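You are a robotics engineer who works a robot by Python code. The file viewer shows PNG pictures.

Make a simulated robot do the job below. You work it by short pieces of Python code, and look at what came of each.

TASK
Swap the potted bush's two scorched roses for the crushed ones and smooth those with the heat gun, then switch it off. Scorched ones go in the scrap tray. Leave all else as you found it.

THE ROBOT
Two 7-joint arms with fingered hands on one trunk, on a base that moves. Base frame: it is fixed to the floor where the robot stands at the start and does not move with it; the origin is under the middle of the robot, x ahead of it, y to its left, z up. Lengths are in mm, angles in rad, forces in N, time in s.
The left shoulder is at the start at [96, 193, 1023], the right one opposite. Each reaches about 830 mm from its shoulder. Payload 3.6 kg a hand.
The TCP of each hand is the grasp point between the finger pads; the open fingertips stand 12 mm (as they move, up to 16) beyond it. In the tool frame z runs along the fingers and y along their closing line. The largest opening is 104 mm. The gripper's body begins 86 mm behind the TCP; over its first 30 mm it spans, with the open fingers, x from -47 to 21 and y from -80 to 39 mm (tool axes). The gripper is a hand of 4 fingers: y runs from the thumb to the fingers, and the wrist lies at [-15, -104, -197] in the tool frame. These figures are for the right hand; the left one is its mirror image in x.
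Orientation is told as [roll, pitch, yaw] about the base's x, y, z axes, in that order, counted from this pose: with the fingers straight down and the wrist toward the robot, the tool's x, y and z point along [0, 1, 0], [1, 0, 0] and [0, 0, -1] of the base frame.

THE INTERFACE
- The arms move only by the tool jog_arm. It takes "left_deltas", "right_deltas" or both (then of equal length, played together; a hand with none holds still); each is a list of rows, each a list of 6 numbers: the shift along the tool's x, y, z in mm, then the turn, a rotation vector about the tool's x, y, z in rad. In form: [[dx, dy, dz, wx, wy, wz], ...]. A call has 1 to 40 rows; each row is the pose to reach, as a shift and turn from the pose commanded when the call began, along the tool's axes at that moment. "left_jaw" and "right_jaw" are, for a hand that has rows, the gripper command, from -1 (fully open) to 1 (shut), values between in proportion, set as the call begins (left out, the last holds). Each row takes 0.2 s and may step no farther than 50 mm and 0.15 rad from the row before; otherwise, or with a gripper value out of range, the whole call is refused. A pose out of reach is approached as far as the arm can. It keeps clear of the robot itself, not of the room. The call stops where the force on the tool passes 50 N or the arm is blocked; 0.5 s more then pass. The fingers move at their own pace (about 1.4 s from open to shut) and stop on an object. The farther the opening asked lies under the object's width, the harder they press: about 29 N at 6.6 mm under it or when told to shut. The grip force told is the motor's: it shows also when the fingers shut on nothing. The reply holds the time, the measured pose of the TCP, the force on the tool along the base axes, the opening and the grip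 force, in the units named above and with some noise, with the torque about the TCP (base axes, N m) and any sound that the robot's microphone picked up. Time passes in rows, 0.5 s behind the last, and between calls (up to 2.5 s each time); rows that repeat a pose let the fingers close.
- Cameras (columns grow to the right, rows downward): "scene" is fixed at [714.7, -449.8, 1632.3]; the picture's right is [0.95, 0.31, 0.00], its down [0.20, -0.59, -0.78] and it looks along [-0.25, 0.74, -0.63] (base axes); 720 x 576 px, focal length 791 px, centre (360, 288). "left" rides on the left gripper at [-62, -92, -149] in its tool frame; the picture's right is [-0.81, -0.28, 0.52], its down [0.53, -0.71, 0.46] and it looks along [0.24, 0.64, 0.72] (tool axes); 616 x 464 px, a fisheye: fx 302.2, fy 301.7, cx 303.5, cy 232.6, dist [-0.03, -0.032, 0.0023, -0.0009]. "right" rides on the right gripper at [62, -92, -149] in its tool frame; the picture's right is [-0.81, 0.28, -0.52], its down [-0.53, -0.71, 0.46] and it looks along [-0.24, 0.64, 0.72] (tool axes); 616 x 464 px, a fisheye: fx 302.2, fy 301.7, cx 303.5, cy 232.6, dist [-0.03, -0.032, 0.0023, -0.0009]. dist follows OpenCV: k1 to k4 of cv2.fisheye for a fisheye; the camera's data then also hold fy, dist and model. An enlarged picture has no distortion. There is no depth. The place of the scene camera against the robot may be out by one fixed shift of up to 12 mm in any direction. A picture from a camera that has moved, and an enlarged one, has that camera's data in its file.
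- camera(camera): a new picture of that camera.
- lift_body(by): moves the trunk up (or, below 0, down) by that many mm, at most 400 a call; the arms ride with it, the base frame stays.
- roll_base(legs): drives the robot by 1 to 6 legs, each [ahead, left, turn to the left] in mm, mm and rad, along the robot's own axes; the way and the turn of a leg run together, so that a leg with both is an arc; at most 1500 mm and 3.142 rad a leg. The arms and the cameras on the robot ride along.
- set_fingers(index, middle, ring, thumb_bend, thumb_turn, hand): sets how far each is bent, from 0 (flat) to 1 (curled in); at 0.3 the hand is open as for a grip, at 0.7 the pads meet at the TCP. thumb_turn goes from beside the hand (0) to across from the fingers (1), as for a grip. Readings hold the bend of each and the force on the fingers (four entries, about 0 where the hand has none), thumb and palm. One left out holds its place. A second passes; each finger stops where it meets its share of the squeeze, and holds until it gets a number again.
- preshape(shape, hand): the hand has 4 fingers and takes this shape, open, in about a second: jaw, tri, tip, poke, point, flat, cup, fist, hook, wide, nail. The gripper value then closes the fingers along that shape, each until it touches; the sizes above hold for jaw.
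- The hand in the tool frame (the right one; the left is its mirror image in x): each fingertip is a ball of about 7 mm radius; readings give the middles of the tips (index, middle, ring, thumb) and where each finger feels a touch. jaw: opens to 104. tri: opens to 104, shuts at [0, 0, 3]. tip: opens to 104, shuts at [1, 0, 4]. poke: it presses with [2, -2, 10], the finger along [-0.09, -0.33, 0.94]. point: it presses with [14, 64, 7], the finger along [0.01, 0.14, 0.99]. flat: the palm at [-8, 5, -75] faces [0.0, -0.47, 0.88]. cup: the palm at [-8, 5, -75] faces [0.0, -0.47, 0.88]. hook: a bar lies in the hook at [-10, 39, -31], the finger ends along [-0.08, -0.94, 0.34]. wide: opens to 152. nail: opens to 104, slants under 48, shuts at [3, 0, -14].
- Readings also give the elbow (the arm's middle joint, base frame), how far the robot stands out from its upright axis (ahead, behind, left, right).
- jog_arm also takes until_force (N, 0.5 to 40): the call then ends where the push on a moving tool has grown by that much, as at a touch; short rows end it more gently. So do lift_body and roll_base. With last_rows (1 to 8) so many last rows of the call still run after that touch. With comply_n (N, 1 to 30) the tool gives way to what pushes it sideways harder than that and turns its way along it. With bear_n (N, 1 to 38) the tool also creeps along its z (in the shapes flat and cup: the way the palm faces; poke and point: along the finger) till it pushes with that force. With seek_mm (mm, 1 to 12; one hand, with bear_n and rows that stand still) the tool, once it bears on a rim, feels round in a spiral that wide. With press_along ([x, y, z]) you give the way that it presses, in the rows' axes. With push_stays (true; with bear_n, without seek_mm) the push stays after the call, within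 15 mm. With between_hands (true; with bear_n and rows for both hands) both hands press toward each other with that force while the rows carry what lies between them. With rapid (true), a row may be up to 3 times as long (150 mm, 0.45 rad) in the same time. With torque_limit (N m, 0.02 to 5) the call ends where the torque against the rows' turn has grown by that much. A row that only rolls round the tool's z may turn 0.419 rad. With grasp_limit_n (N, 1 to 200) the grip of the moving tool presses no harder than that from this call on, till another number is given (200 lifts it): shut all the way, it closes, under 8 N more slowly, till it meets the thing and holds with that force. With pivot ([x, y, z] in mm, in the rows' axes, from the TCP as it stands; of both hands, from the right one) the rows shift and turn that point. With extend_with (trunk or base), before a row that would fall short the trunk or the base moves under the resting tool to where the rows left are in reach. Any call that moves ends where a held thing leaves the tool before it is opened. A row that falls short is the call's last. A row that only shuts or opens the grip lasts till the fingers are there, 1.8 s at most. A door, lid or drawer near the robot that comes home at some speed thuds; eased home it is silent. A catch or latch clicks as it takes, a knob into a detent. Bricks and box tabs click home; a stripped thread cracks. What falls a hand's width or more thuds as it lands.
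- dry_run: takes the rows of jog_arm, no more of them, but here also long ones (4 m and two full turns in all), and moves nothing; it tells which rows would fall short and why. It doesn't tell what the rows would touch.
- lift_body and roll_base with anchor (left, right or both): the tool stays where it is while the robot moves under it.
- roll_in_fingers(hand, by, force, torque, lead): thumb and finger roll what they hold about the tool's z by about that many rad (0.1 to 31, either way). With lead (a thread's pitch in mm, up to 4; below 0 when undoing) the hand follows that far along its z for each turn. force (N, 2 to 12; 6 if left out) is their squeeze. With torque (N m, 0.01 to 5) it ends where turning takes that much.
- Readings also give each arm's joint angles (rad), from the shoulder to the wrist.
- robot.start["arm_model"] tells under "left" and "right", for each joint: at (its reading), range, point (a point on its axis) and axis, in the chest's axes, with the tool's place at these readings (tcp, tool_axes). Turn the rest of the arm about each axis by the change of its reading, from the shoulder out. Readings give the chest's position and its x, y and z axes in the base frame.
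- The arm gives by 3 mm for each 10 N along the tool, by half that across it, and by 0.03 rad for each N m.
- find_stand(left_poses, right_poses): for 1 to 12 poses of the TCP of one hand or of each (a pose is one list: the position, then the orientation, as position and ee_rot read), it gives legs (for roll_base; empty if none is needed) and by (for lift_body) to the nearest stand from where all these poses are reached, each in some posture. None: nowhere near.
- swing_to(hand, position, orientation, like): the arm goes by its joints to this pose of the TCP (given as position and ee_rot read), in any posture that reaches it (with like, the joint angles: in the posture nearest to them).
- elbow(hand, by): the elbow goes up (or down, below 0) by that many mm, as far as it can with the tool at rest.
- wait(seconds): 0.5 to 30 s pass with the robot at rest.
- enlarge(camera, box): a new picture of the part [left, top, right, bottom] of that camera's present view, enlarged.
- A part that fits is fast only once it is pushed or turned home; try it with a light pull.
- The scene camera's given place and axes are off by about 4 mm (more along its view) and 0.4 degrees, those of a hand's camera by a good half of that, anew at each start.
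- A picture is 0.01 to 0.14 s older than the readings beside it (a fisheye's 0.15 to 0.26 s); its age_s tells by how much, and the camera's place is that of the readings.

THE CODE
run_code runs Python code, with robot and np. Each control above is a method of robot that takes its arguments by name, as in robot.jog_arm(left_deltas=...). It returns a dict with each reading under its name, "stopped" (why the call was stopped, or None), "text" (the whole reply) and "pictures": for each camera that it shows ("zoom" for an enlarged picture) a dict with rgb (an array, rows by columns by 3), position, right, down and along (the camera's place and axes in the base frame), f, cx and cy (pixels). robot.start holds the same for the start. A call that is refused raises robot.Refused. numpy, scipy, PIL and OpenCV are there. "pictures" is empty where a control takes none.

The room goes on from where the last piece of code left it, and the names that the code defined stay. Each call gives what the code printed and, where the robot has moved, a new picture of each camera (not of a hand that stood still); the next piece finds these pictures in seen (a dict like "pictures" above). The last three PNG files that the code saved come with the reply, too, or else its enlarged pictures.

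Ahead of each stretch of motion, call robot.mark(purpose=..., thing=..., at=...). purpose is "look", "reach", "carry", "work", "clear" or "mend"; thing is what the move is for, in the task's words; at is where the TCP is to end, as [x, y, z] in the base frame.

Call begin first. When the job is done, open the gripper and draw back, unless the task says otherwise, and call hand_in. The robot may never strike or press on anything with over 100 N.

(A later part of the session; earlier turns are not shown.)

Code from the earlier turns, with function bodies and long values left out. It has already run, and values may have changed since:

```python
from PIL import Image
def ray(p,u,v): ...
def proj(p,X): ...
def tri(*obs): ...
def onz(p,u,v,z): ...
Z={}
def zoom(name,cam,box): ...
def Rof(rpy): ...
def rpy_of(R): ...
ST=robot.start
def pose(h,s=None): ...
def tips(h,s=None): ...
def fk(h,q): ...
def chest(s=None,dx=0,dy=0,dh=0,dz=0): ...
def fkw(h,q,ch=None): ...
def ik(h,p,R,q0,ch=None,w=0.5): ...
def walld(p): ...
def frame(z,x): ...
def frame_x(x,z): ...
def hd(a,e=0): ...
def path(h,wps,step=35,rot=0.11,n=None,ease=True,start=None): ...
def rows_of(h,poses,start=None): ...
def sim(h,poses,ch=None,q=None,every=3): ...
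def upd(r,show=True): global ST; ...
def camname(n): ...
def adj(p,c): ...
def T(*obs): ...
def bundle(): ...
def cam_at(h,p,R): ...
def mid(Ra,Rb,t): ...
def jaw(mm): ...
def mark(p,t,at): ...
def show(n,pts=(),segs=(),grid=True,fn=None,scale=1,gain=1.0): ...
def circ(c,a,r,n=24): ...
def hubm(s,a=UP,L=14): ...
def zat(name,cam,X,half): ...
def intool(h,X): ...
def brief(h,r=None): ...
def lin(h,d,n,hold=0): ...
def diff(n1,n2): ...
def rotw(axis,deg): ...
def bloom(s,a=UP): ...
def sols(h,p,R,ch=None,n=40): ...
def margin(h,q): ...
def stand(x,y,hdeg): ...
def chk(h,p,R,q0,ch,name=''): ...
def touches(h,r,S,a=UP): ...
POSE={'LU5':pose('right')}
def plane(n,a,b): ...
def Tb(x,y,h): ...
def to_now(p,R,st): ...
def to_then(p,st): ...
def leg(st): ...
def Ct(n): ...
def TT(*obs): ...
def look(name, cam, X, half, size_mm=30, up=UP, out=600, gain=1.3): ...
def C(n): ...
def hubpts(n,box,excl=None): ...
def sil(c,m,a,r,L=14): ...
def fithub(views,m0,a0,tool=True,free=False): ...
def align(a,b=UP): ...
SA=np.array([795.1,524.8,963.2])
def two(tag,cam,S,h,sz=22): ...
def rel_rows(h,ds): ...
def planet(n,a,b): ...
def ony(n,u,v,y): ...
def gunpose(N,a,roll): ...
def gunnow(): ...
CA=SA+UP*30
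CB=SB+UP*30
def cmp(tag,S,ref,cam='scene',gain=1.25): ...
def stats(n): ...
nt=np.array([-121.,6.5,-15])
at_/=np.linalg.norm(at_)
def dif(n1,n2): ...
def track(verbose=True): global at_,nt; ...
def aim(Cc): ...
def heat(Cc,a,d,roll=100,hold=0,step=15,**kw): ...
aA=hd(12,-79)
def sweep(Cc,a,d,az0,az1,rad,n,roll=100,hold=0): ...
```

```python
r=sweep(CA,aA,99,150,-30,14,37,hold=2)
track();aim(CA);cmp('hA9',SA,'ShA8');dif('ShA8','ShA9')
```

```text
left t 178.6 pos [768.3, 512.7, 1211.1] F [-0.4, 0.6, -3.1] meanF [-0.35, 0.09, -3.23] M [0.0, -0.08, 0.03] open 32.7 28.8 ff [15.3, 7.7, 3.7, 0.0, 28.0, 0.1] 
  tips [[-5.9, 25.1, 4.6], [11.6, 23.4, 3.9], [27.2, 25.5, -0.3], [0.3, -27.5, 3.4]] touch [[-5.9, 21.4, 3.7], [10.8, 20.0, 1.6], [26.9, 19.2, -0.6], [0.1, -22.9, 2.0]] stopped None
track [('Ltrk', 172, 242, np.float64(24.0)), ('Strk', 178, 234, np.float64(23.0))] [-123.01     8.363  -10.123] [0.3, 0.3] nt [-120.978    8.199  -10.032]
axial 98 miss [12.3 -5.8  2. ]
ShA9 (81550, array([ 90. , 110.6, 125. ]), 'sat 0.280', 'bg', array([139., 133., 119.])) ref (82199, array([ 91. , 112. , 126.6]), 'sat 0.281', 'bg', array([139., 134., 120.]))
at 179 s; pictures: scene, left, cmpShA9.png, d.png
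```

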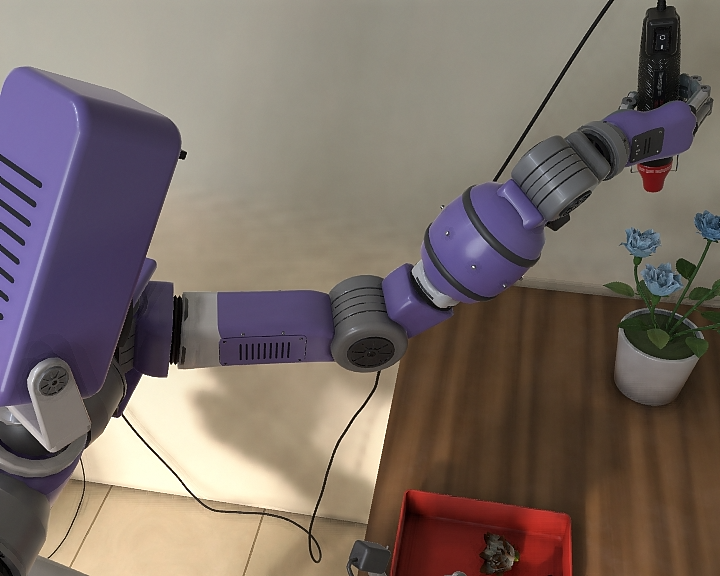

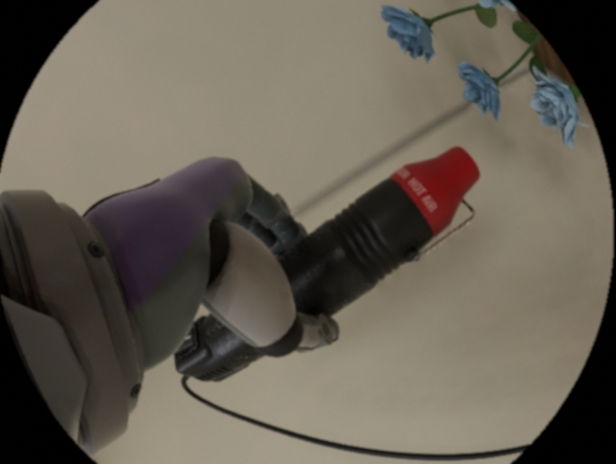

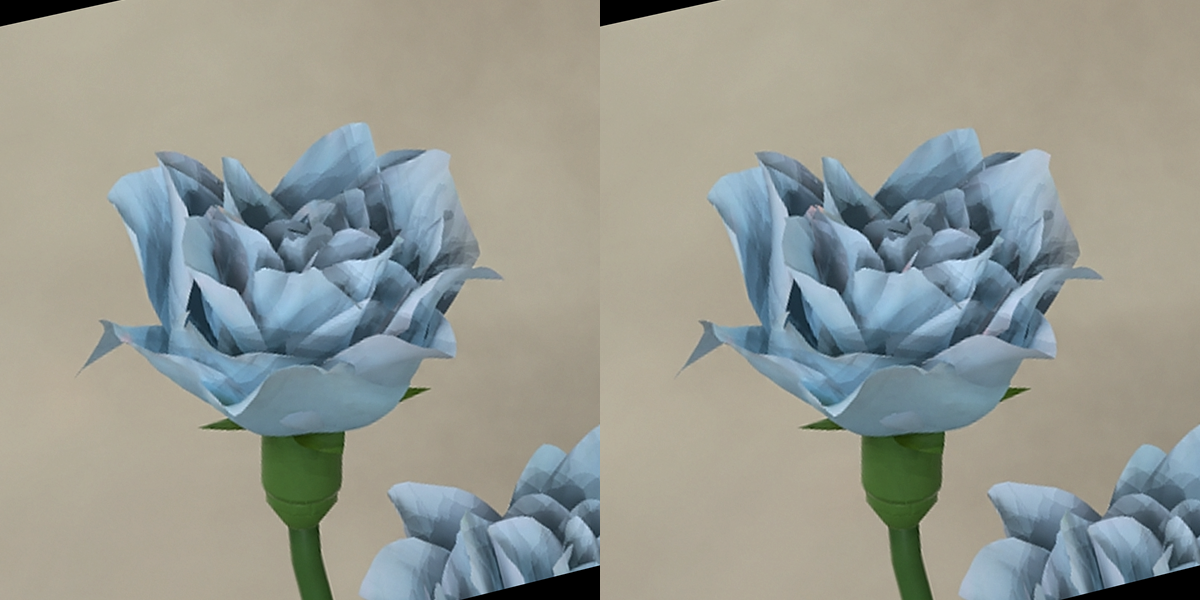

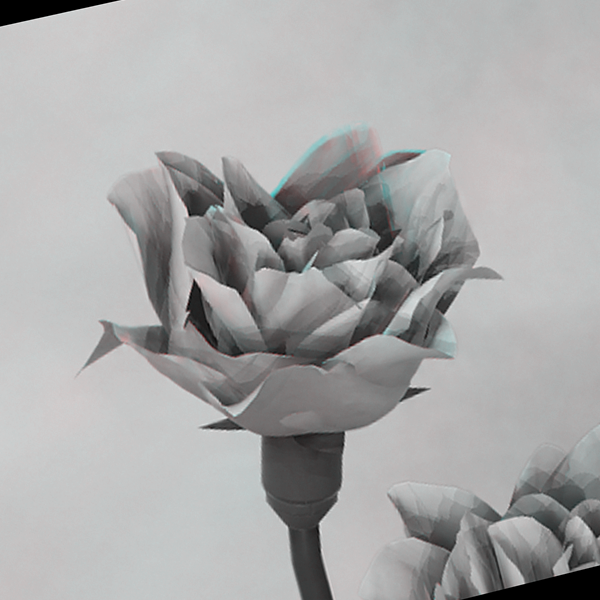

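```python
r=sweep(CA,aA,96,-10,100,15,30,hold=9)
track();aim(CA);cmp('hA10',SA,'ShA9');dif('ShA9','ShA10')
```

```text
left t 186.5 pos [752.6, 537.3, 1205.6] F [-0.3, -1.1, -3.1] meanF [-0.26, -0.08, -2.86] M [0.01, -0.06, 0.01] open 32.6 29.7 ff [16.5, 7.3, 4.5, 0.0, 29.4, 0.1] 
  tips [[-6.7, 23.6, 3.7], [9.4, 23.8, 3.8], [27.5, 25.7, 1.4], [0.1, -28.2, 2.8]] touch [[-7.2, 20.2, 2.3], [9.8, 20.4, 3.2], [27.8, 19.8, -1.7], [1.0, -22.8, 1.9]] stopped None
track [('Ltrk', 181, 237, np.float64(24.7)), ('Strk', 169, 237, np.float64(23.2))] [-119.51     5.344  -14.799] [0.3, 0.3] nt [-120.854    5.422  -14.913]
axial 95 miss [-7.5  8.  -1.3]
ShA10 (81059, array([ 90.7, 111.5, 126. ]), 'sat 0.280', 'bg', array([139., 134., 120.])) ref (81550, array([ 90. , 110.6, 125. ]), 'sat 0.280', 'bg', array([139., 133., 119.]))
at 187 s; pictures: scene, left, cmpShA10.png, d.png
```

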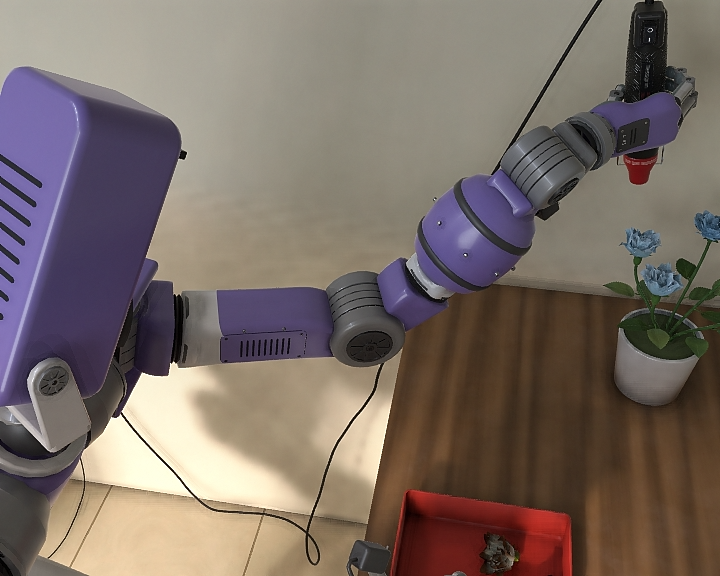

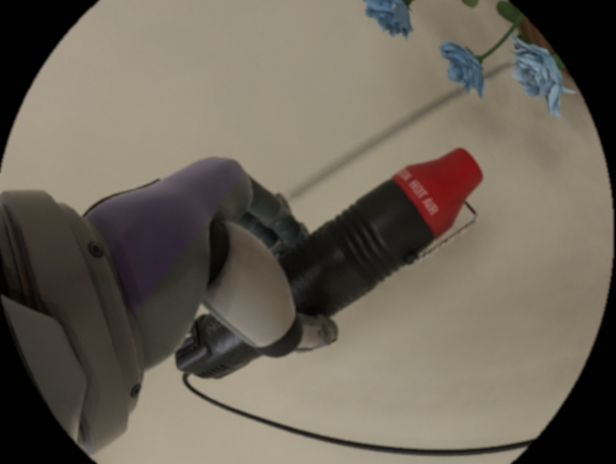

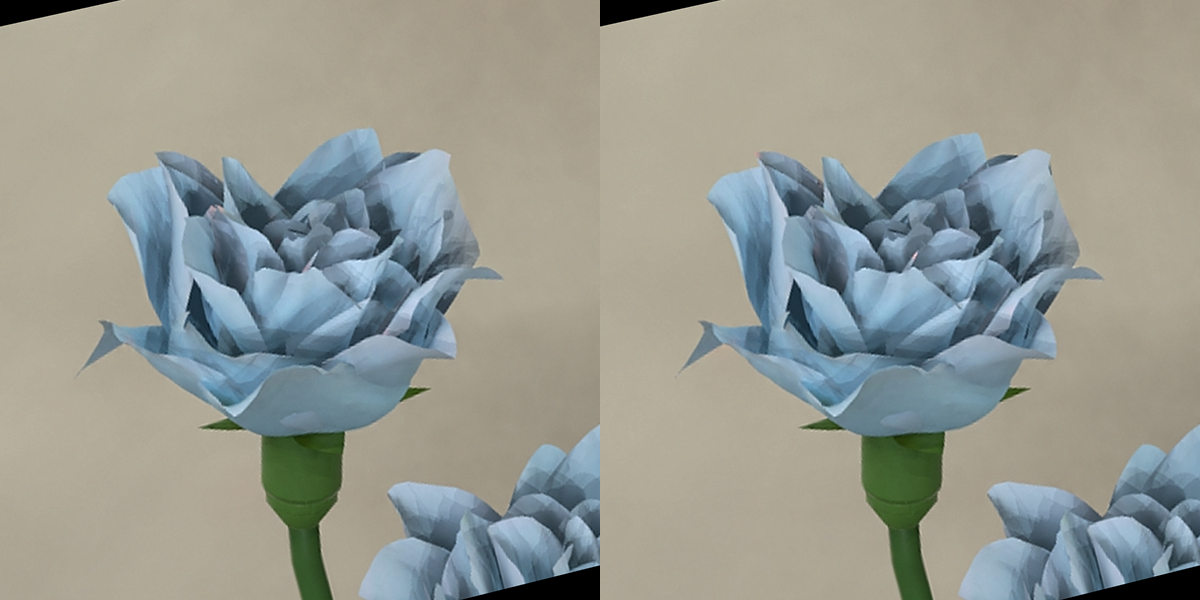

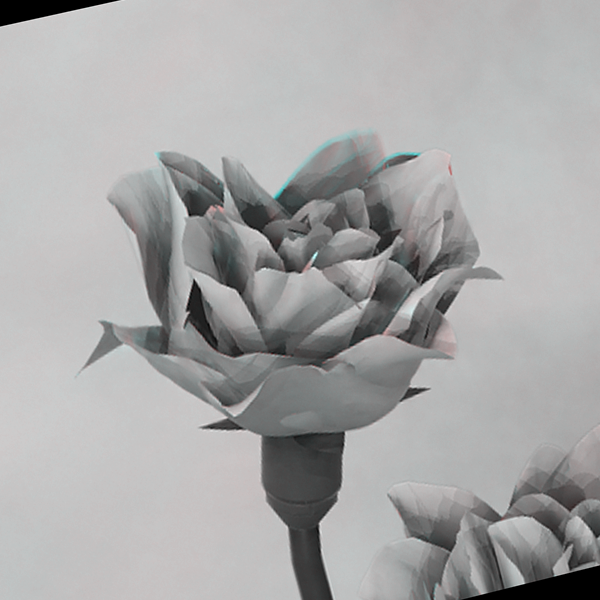

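```python
N,a=gunnow()
look('Sx','scene',N-a*40,150,size_mm=190,out=760,up=-a);POSE['Sx']=pose('left');show('Sx',gain=1.7,segs=[[N-a*230,N+a*130]],pts=[N,CA])
look('Lx','left',N-a*20,200,size_mm=150,out=760,up=-a);POSE['Lx']=pose('left');show('Lx',gain=1.7,segs=[[N-a*230,N+a*130]],pts=[N,CA])
look('LhA10','left',CA,40,size_mm=40);show('LhA10',gain=1.4)
```

```text
at 187 s; pictures: Sx.png, Lx.png, LhA10.png
```

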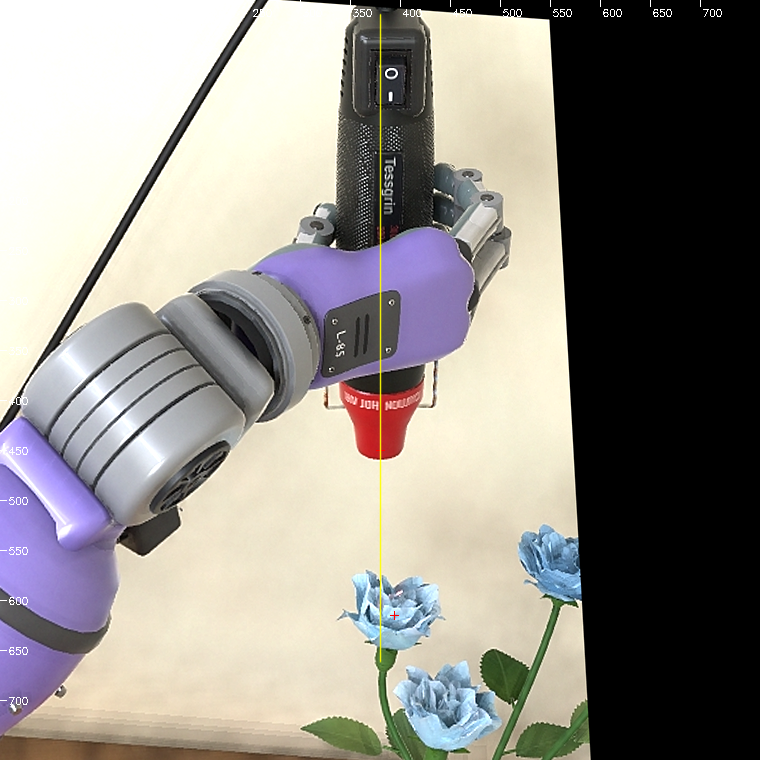

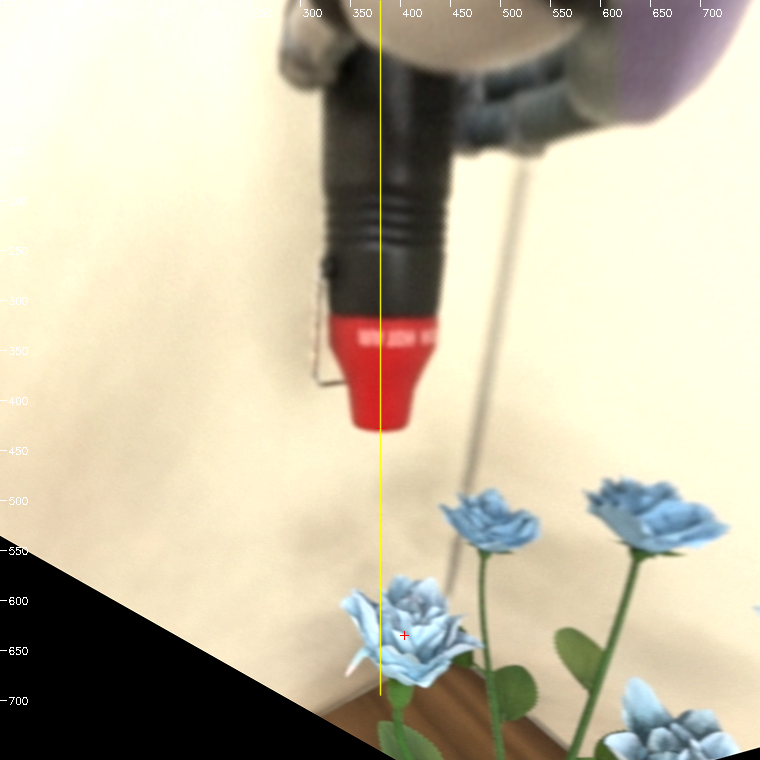

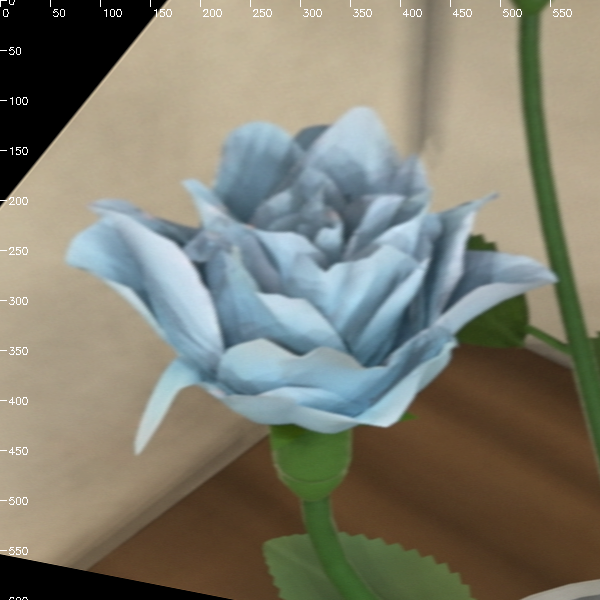

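```python
for nm,s,l in (('L',(110,190),(68,258)),('L2',(158,153),(91,207)),('FR',(455,355),(553,277)),('Rtip',(501,277),(497,196)),('R',(442,151),(365,108)),('Bk',(370,134),(255,123)),('Bk2',(405,155),(315,126)),('wing',(76,377),(138,452)),('wingtop',(100,322),(185,358)),('F',(290,366),(390,426)),('inL',(224,158),(187,181))):
    X,e=T(('ShA10',*s),('LhA10',*l));w=X-SA;print(nm,'az %.0f r %.1f h %.1f'%(np.degrees(np.arctan2(w[1],w[0]))%360,np.hypot(*w[:2]),w[2]),e)
im=np.hstack([Z['LY3']['rgb'],Z['RU1']['rgb']]);Image.fromarray(im).save('tops.png')
Image.fromarray(np.clip(np.hstack([Z['SBref']['rgb'],Z['RBref']['rgb']])*1.25,0,255).astype(np.uint8)).save('B.png')
Image.fromarray(np.clip(np.hstack([Z['LA10']['rgb'],Z['LB10']['rgb']])*1.25,0,255).astype(np.uint8)).save('C.png')
```

```text
L az 143 r 30.1 h 37.7 [0.4, 0.4]
L2 az 128 r 28.0 h 40.7 [0.5, 0.5]
FR az 303 r 33.1 h 39.3 [0.7, 0.7]
Rtip az 337 r 28.0 h 40.0 [0.7, 0.7]
R az 24 r 21.8 h 47.4 [0.5, 0.5]
Bk az 63 r 25.3 h 42.2 [0.7, 0.7]
Bk2 az 43 r 21.0 h 43.8 [0.7, 0.7]
wing az 187 r 30.3 h 22.3 [0.4, 0.4]
wingtop az 200 r 28.4 h 36.9 [2.2, 2.2]
F az 258 r 23.1 h 30.4 [3.9, 3.9]
inL az 128 r 14.7 h 46.3 [0.6, 0.6]
at 187 s; pictures: tops.png, B.png, C.png
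```

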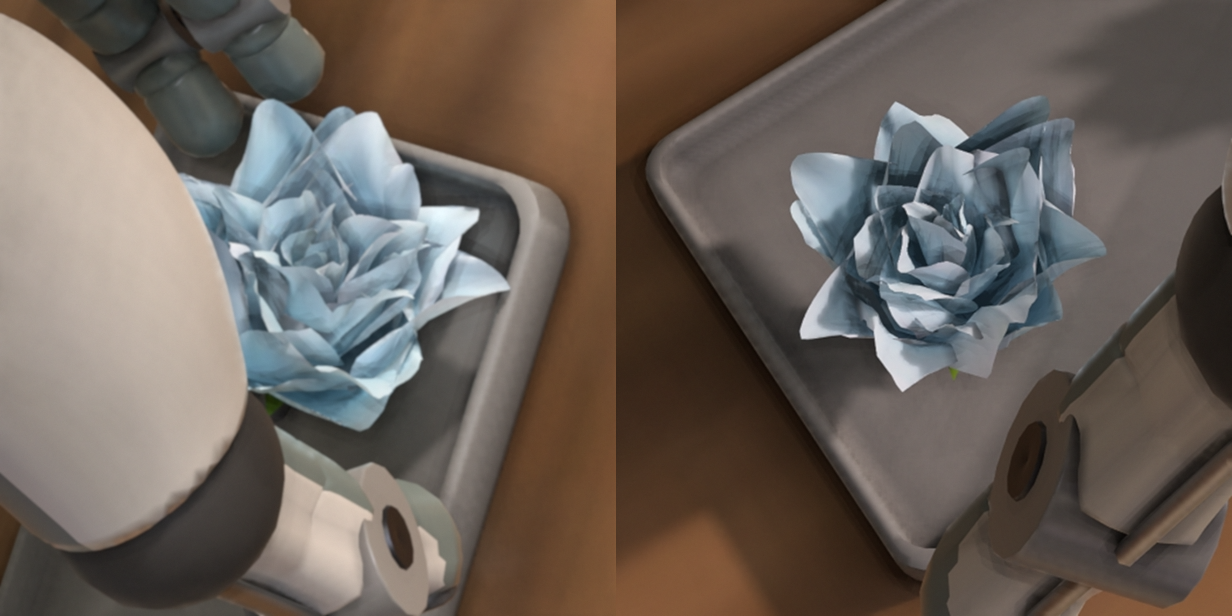

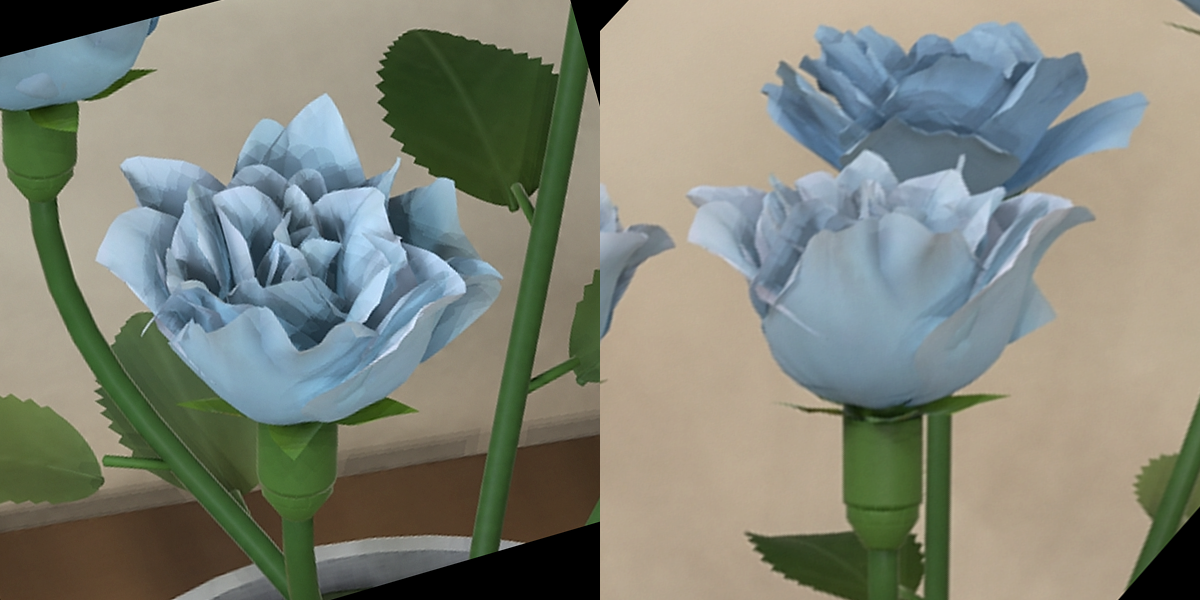

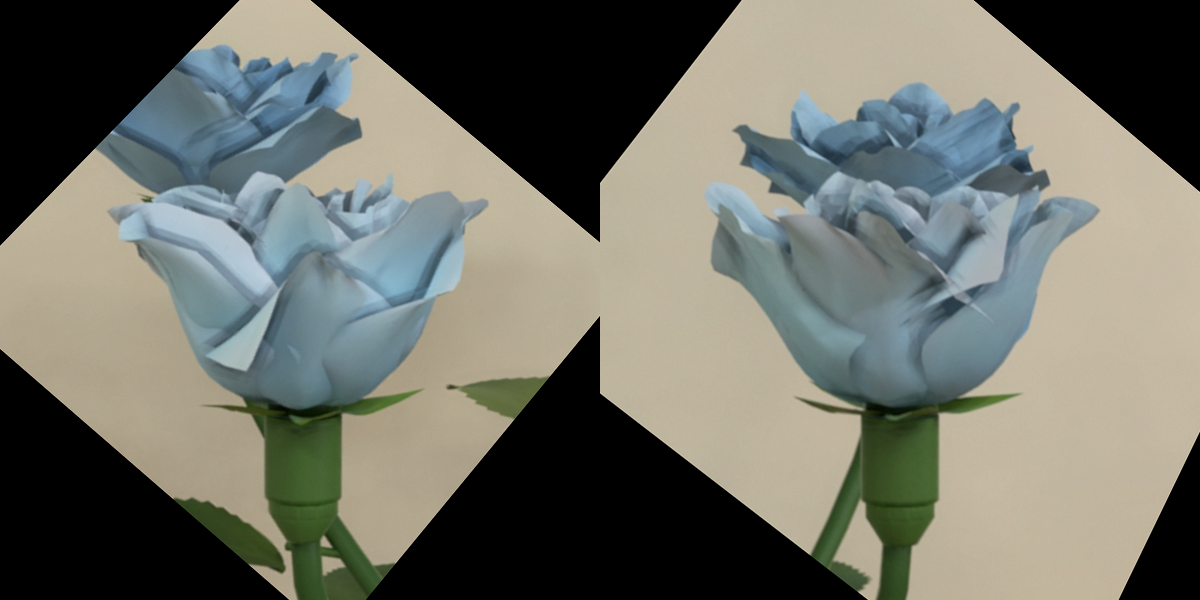

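```python
def gp(N,a,zh):
    # gun pose with the hand's fingers pointing toward heading zh
    R=frame_x(-a,hd(zh))@align(at_,np.array([-1.,0,0]));return np.array(N,float)-R@nt,R
def src(az,tilt): return -hd(az,90-tilt)
z=pose('left')[1][:,2];print('now zh',np.degrees(np.arctan2(z[1],z[0])))
q=np.array(ST['left_joint angles']);print(q,ST['left_elbow'])
for tilt in (8,14,20):
  for zh in (60,75,90):
    a=src(25,tilt);w=gp(CA-a*98,a,zh);chk('left',*w,q,chest(),'t%d zh%d'%(tilt,zh))
```

```text
now zh 92.73826448651864
[ 1.962  0.363 -0.058  1.18  -0.595 -0.963 -1.066] [472.8, 271.0, 978.9]
   t8 zh60 left e0.0 m0.73 [ 2.23  0.42  0.07  0.78  0.2  -0.93 -1.89] el [ 463.  288. 1060.] wr [ 641.  422. 1245.] wall [342. 234.]
   t8 zh75 left e0.0 m0.67 [ 2.26  0.35 -0.03  0.7  -0.2  -0.87 -1.54] el [ 475.  267. 1068.] wr [ 677.  378. 1243.] wall [365. 282.]
   t8 zh90 left e3.3 m0.16 [ 2.49  0.27 -0.3   0.19 -0.59 -0.75 -1.01] el [ 472.  235. 1135.] wr [ 719.  345. 1237.] wall [396. 321.]
   t14 zh60 left e5.0 m0.16 [ 2.55  0.4   0.03  0.19  0.13 -0.72 -1.94] el [ 443.  278. 1146.] wr [ 663.  429. 1258.] wall [349. 230.]
   t14 zh75 left e10.1 m0.16 [ 2.52  0.34 -0.28  0.19 -0.1  -0.69 -1.47] el [ 458.  256. 1142.] wr [ 693.  385. 1251.] wall [373. 277.]
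   t14 zh90 left e26.6 m0.16 [ 2.49  0.3  -0.51  0.19 -0.31 -0.75 -1.1 ] el [ 471.  238. 1133.] wr [ 718.  352. 1233.] wall [392. 313.]
   t20 zh60 left e30.8 m0.16 [ 2.53  0.41 -0.23  0.19  0.32 -0.73 -1.87] el [ 446.  276. 1141.] wr [ 670.  425. 1250.] wall [351. 235.]
   t20 zh75 left e35.5 m0.16 [ 2.51  0.36 -0.42  0.19  0.05 -0.7  -1.5 ] el [ 460.  257. 1138.] wr [ 696.  387. 1242.] wall [373. 275.]
   t20 zh90 left e49.8 m0.16 [ 2.48  0.31 -0.54  0.19 -0.22 -0.75 -1.2 ] el [ 471.  241. 1130.] wr [ 718.  357. 1227.] wall [389. 308.]
at 187 s; pictures: none, as the robot has not moved
```

```python
def go(ws,hold=0,step=14,rot=0.08,check=True):
    P=path('left',ws,step=step,rot=rot);P=(P+[P[-1]]*hold)[:40];rows=rows_of('left',P)
    d=robot.dry_run(left_deltas=rows)
    if 'every row is in reach' not in d['text']: print(d['text']);raise RuntimeError('reach')
    mark('work','crushed rose',P[-1][0]);r=upd(robot.jog_arm(left_deltas=rows),False);brief('left',r);return r
a=src(20,8)
r=go([gp(CA+hd(20)*7-a*96,a,70)],hold=16)
track();aim(CA);cmp('hA11',SA,'ShA10');dif('ShA10','ShA11')
```

```text
left t 191.2 pos [833.2, 542.3, 1209.2] F [-0.1, 0.3, -3.8] meanF [-0.15, -0.17, -2.97] M [-0.03, -0.06, 0.03] open 32.8 28.8 ff [15.8, 6.6, 4.5, 0.0, 27.3, 0.1] 
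  tips [[-5.6, 24.4, 3.9], [9.4, 23.8, 3.8], [28.2, 24.4, 0.3], [0.1, -28.2, 2.8]] touch [[-5.8, 21.1, 2.2], [9.9, 19.8, 1.9], [27.4, 19.4, -1.4], [0.4, -23.0, 2.0]] stopped None
track [('Ltrk', 189, 235, np.float64(23.6)), ('Strk', 200, 237, np.float64(23.5))] [-121.9     10.1    -12.502] [0.4, 0.4] nt [-120.69     9.985  -12.424]
axial 97 miss [14.5  5.2 -1.6]
ShA11 (81051, array([ 86.7, 106.8, 120.2]), 'sat 0.279', 'bg', array([140., 135., 121.])) ref (81059, array([ 90.7, 111.5, 126. ]), 'sat 0.280', 'bg', array([139., 134., 120.]))
at 191 s; pictures: scene, left, cmpShA11.png, d.png
```

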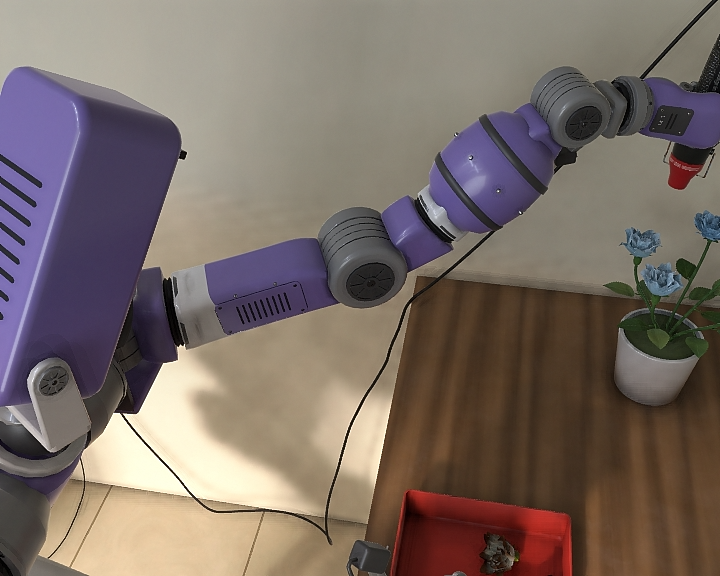

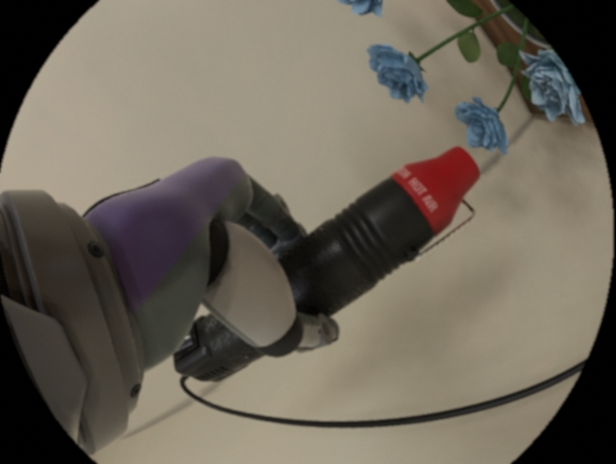

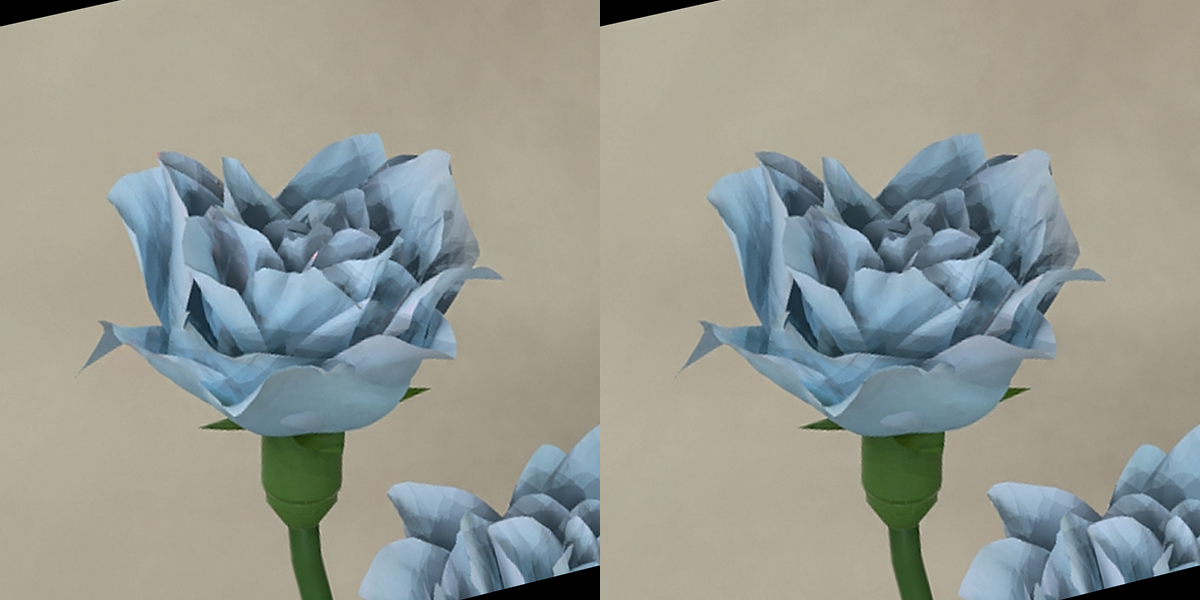

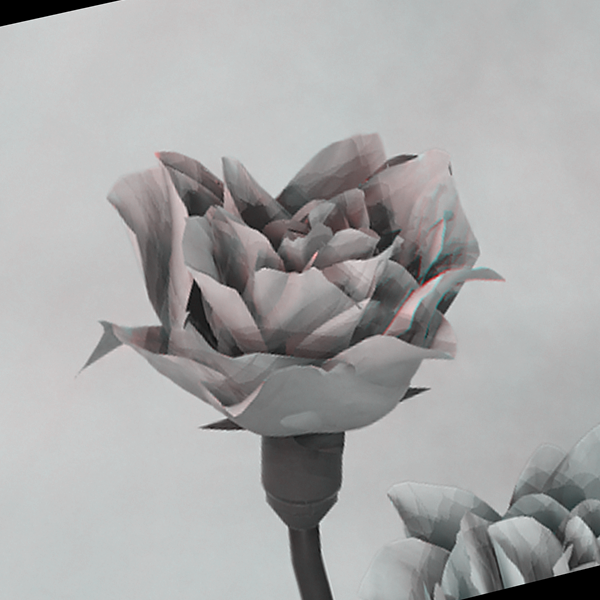

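```python
r=upd(robot.wait(seconds=4),False)
track();aim(CA);cmp('hA12',SA,'ShA11');dif('ShA11','ShA12')
look('LhA12','left',CA,45,size_mm=40);show('LhA12',gain=1.4)
```

```text
track [('Ltrk', 180, 239, np.float64(24.1)), ('Strk', 181, 239, np.float64(23.5))] [-121.815   10.34   -12.325] [0.4, 0.4] nt [-120.678   10.23   -12.253]
axial 97 miss [15.   5.3 -1.6]
ShA12 (81509, array([ 86.7, 106.8, 120.3]), 'sat 0.279', 'bg', array([140., 135., 121.])) ref (81051, array([ 86.7, 106.8, 120.2]), 'sat 0.279', 'bg', array([140., 135., 121.]))
at 195 s; pictures: scene, cmpShA12.png, d.png, LhA12.png
```

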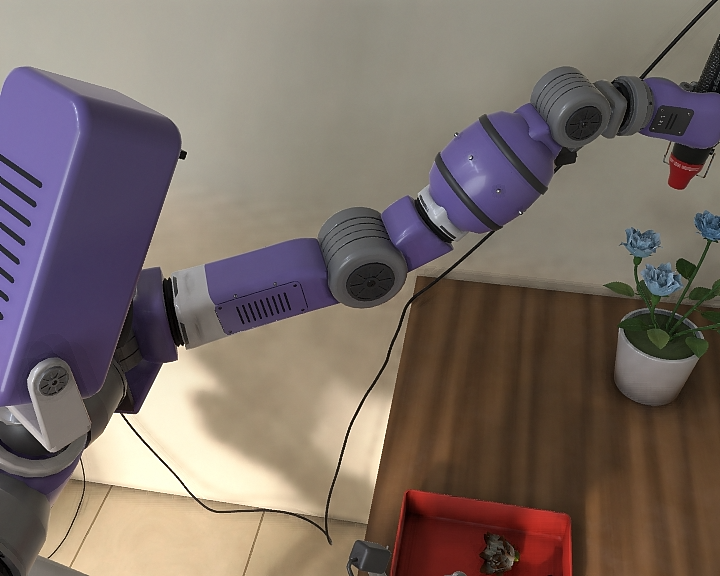

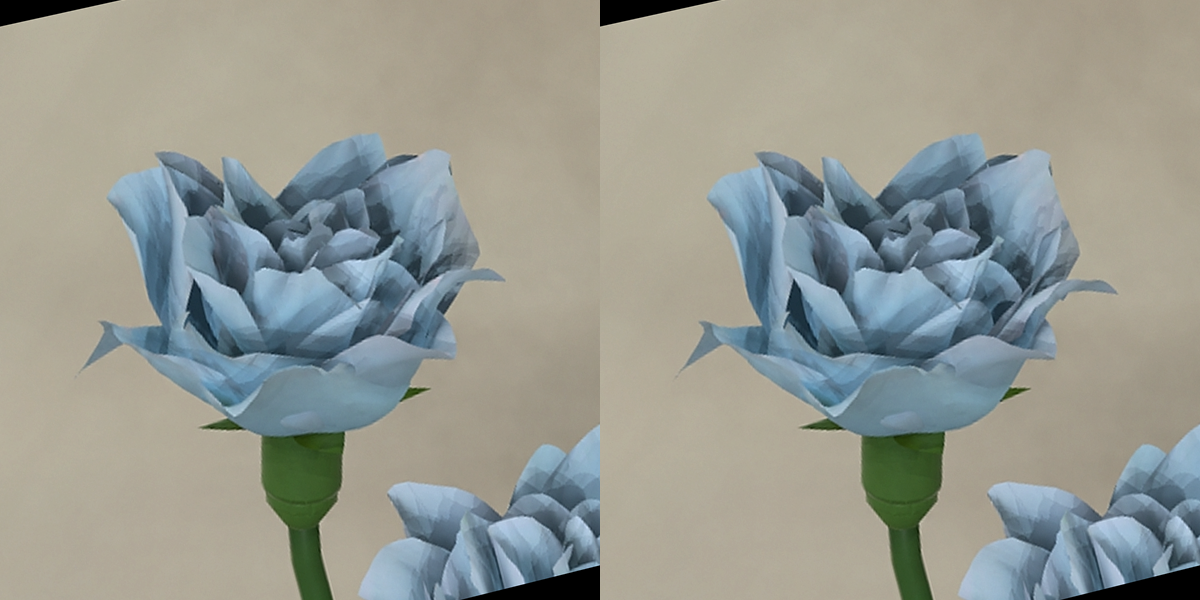

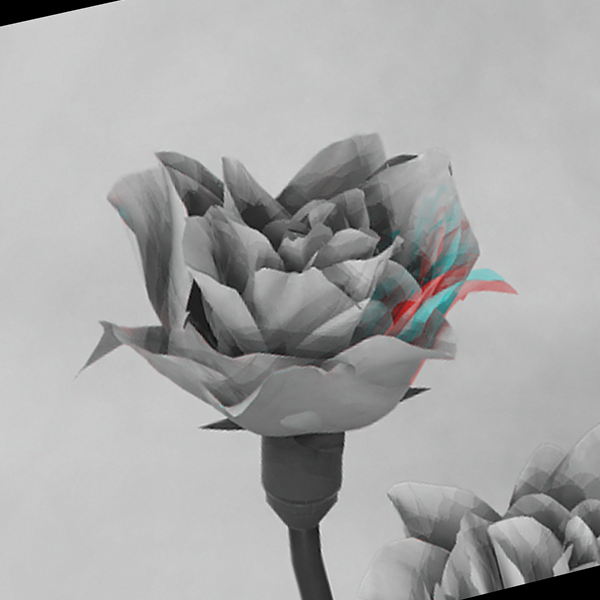

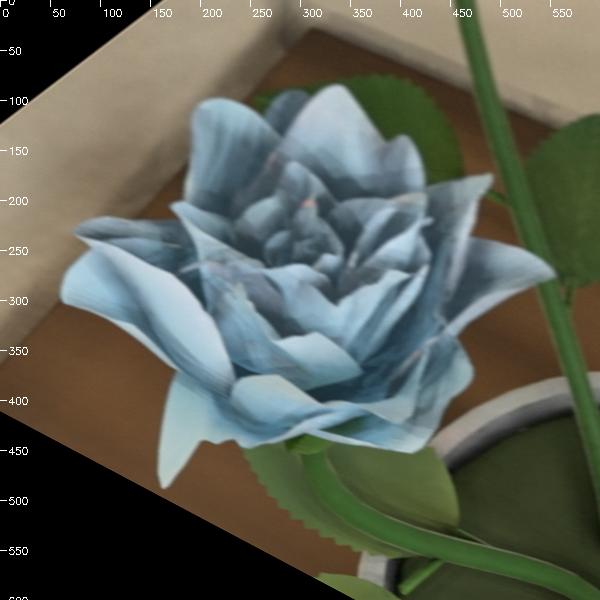

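```python
cmp('hA13',SA,'SAref') if 'SAref' in Z else print([k for k in Z][-40:])
print([k for k in Z][-60:])
p=robot.camera(camera='scene')['pictures']['scene'];Image.fromarray(p['rgb']).save('s.png')
p=robot.camera(camera='left')['pictures']['left'];Image.fromarray(p['rgb']).save('l.png')
```

```text
ShA13 (81537, array([ 86.7, 106.8, 120.3]), 'sat 0.279', 'bg', array([140., 135., 121.])) ref (76799, array([ 96.3, 118.3, 133.4]), 'sat 0.278', 'bg', array([145., 140., 126.]))
['SR3', 'LB9', 'SR4', 'SB9', 'SiB1', 'LiB1', 'SiB2', 'LiB2', 'SiB3', 'LiB3', 'LiB4', 'LA10', 'LB10', 'S10', 'R10', 'SAref', 'SBref', 'RAref', 'RBref', 'Sg1', 'Rg1', 'Ssw', 'Ssw1', 'Lsw1', 'Lsw2', 'Ssw2', 'Sg2', 'Lg2', 'Sg3', 'Lg3', 'Sa1', 'Ra1', 'La1', 'Sa2', 'ShA1', 'ShA2', 'ShA3', 'La3', 'ShA4', 'La4', 'Sa4', 'ShA5', 'La5', 'Sa5', 'Lh5', 'Ltrk', 'Strk', 'ShA6', 'ShA7', 'RhA7', 'ShA8', 'ShA9', 'ShA10', 'Sx', 'Lx', 'LhA10', 'ShA11', 'ShA12', 'LhA12', 'ShA13']
at 195 s; pictures: cmpShA13.png, s.png, l.png
```

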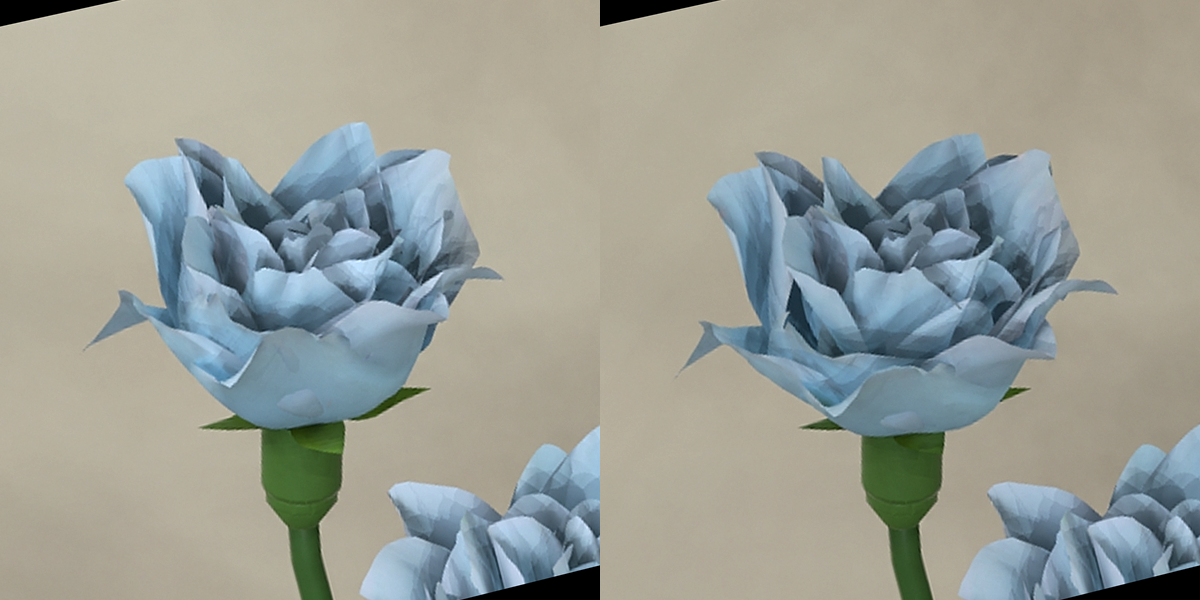

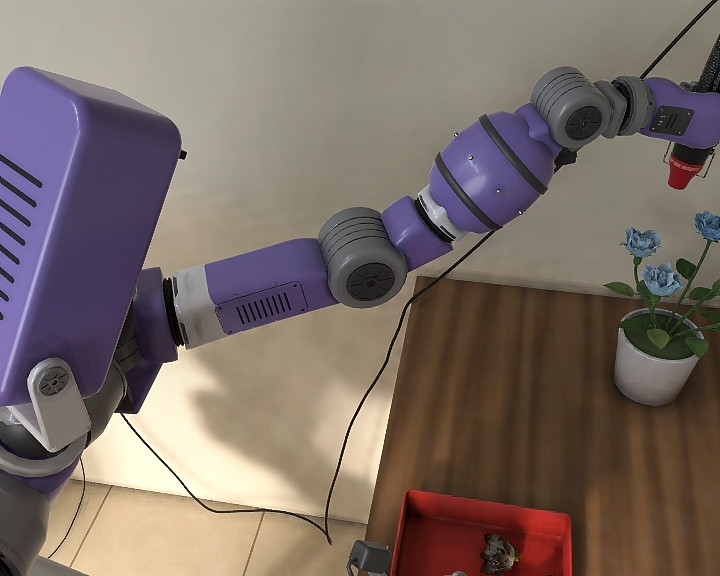

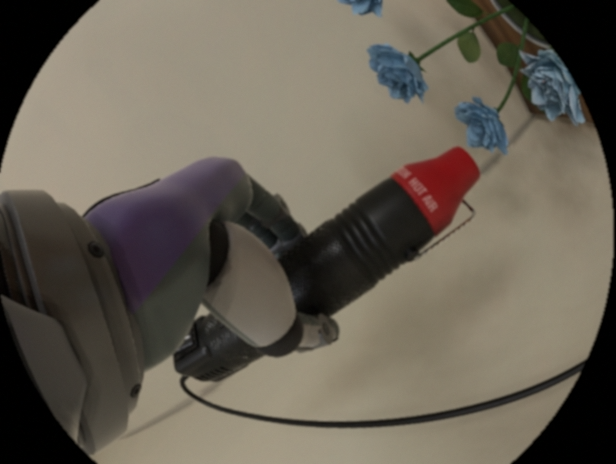

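```python
ims=[]
for nm,X in (('A',CA),('B',CB),('b1',np.array([893,565,1013.])),('b2',np.array([880,478,1059.])),('b3',np.array([922,409,1025.]))):
    col=[]
    for cam,half in (('right',24),('left',50)):
        try:
            z=look(cam[0].upper()+'q'+nm,cam,X,half,size_mm=45,out=320);col.append(z['rgb'])
        except Exception as e: print(nm,cam,e);col.append(np.zeros((320,320,3),np.uint8))
    ims.append(np.vstack(col))
Image.fromarray(np.clip(np.hstack(ims)*1.3,0,255).astype(np.uint8)).save('all.png')
z=look('Sqb2','scene',np.array([880,478,1059.]),32,size_mm=40);Image.fromarray(np.clip(np.hstack([z['rgb'],Z['SBref']['rgb']])*1.25,0,255).astype(np.uint8)).save('b2.png')
```

```text
at 195 s; pictures: all.png, b2.png
```

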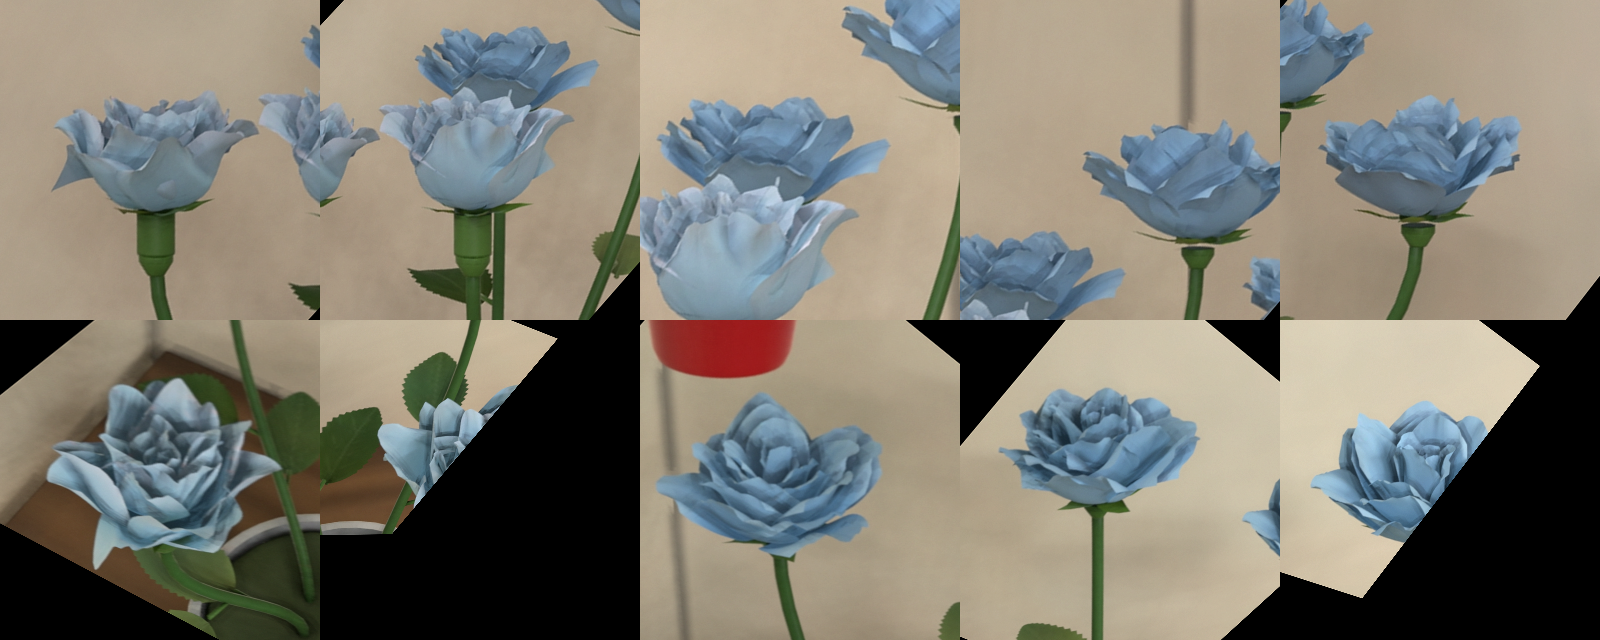

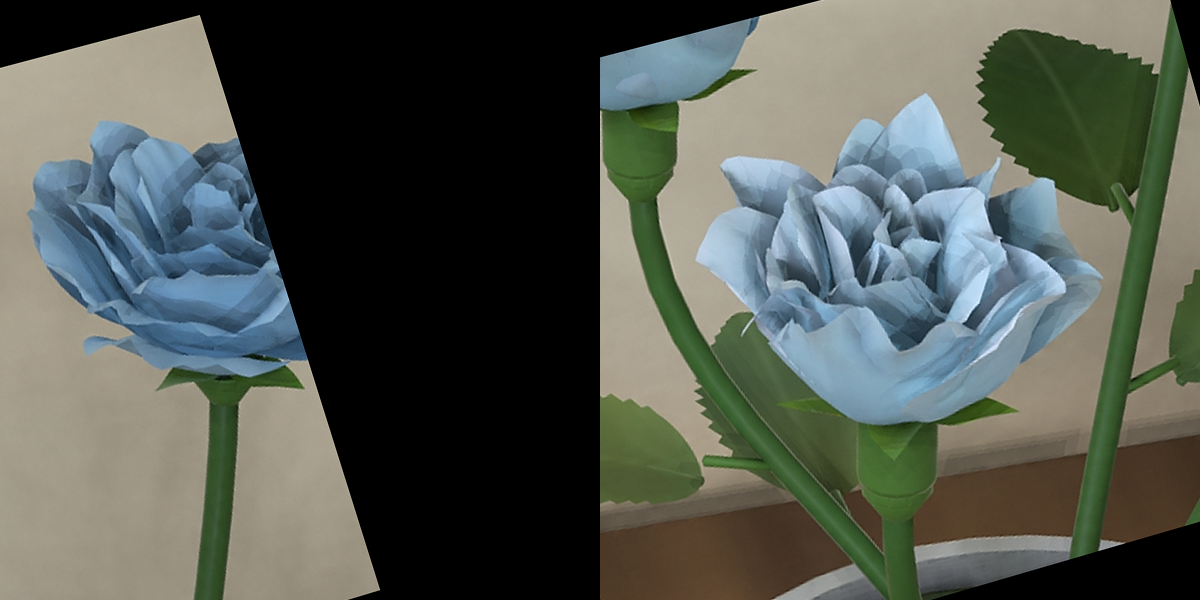

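```python
print(ST['stands out'],ST['trunk travel left (down, up)'],ST['robot x, y, heading'])
track();aim(CA)
ws=[]
for az,paz in ((0,355),(340,335)):
    a=src(az,8);ws.append(gp(CA+hd(paz)*15-a*98,a,70))
r=go(ws,hold=9,step=3,rot=0.03);track();aim(CA);cmp('hA14',SA,'ShA13');dif('ShA13','ShA14')
```

```text
[828.0, 291.0, 539.0, 498.0] [-252.0, 284.0] [141.2, -90.6, 0.163]
track [('Ltrk', 180, 239, np.float64(24.1)), ('Strk', 180, 239, np.float64(23.6))] [-121.725   10.352  -12.319] [0.4, 0.4] nt [-120.676   10.25   -12.252]
axial 97 miss [15.1  5.3 -1.6]
left t 199.8 pos [841.7, 511.2, 1210.8] F [-0.6, 0.0, -2.9] meanF [-0.39, -0.25, -3.04] M [0.01, -0.08, 0.04] open 32.8 29.2 ff [15.9, 6.7, 4.1, 0.0, 26.7, 0.0] 
  tips [[-5.6, 24.4, 3.9], [9.4, 23.8, 3.8], [26.3, 24.6, -0.2], [0.0, -27.2, 3.1]] touch [[-6.6, 21.0, 2.9], [10.4, 20.1, 2.0], [25.5, 20.2, -0.4], [-0.7, -23.1, 2.1]] stopped None
track [('Ltrk', 172, 249, np.float64(24.4)), ('Strk', 174, 235, np.float64(23.2))] [-123.733    8.82   -10.68 ] [0.5, 0.5] nt [-120.923    8.585  -10.542]
axial 101 miss [12.3 -3.1 -2. ]
ShA14 (82049, array([ 87.2, 107.4, 121.1]), 'sat 0.280', 'bg', array([139., 133., 120.])) ref (81537, array([ 86.7, 106.8, 120.3]), 'sat 0.279', 'bg', array([140., 135., 121.]))
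at 200 s; pictures: scene, left, cmpShA14.png, d.png
```

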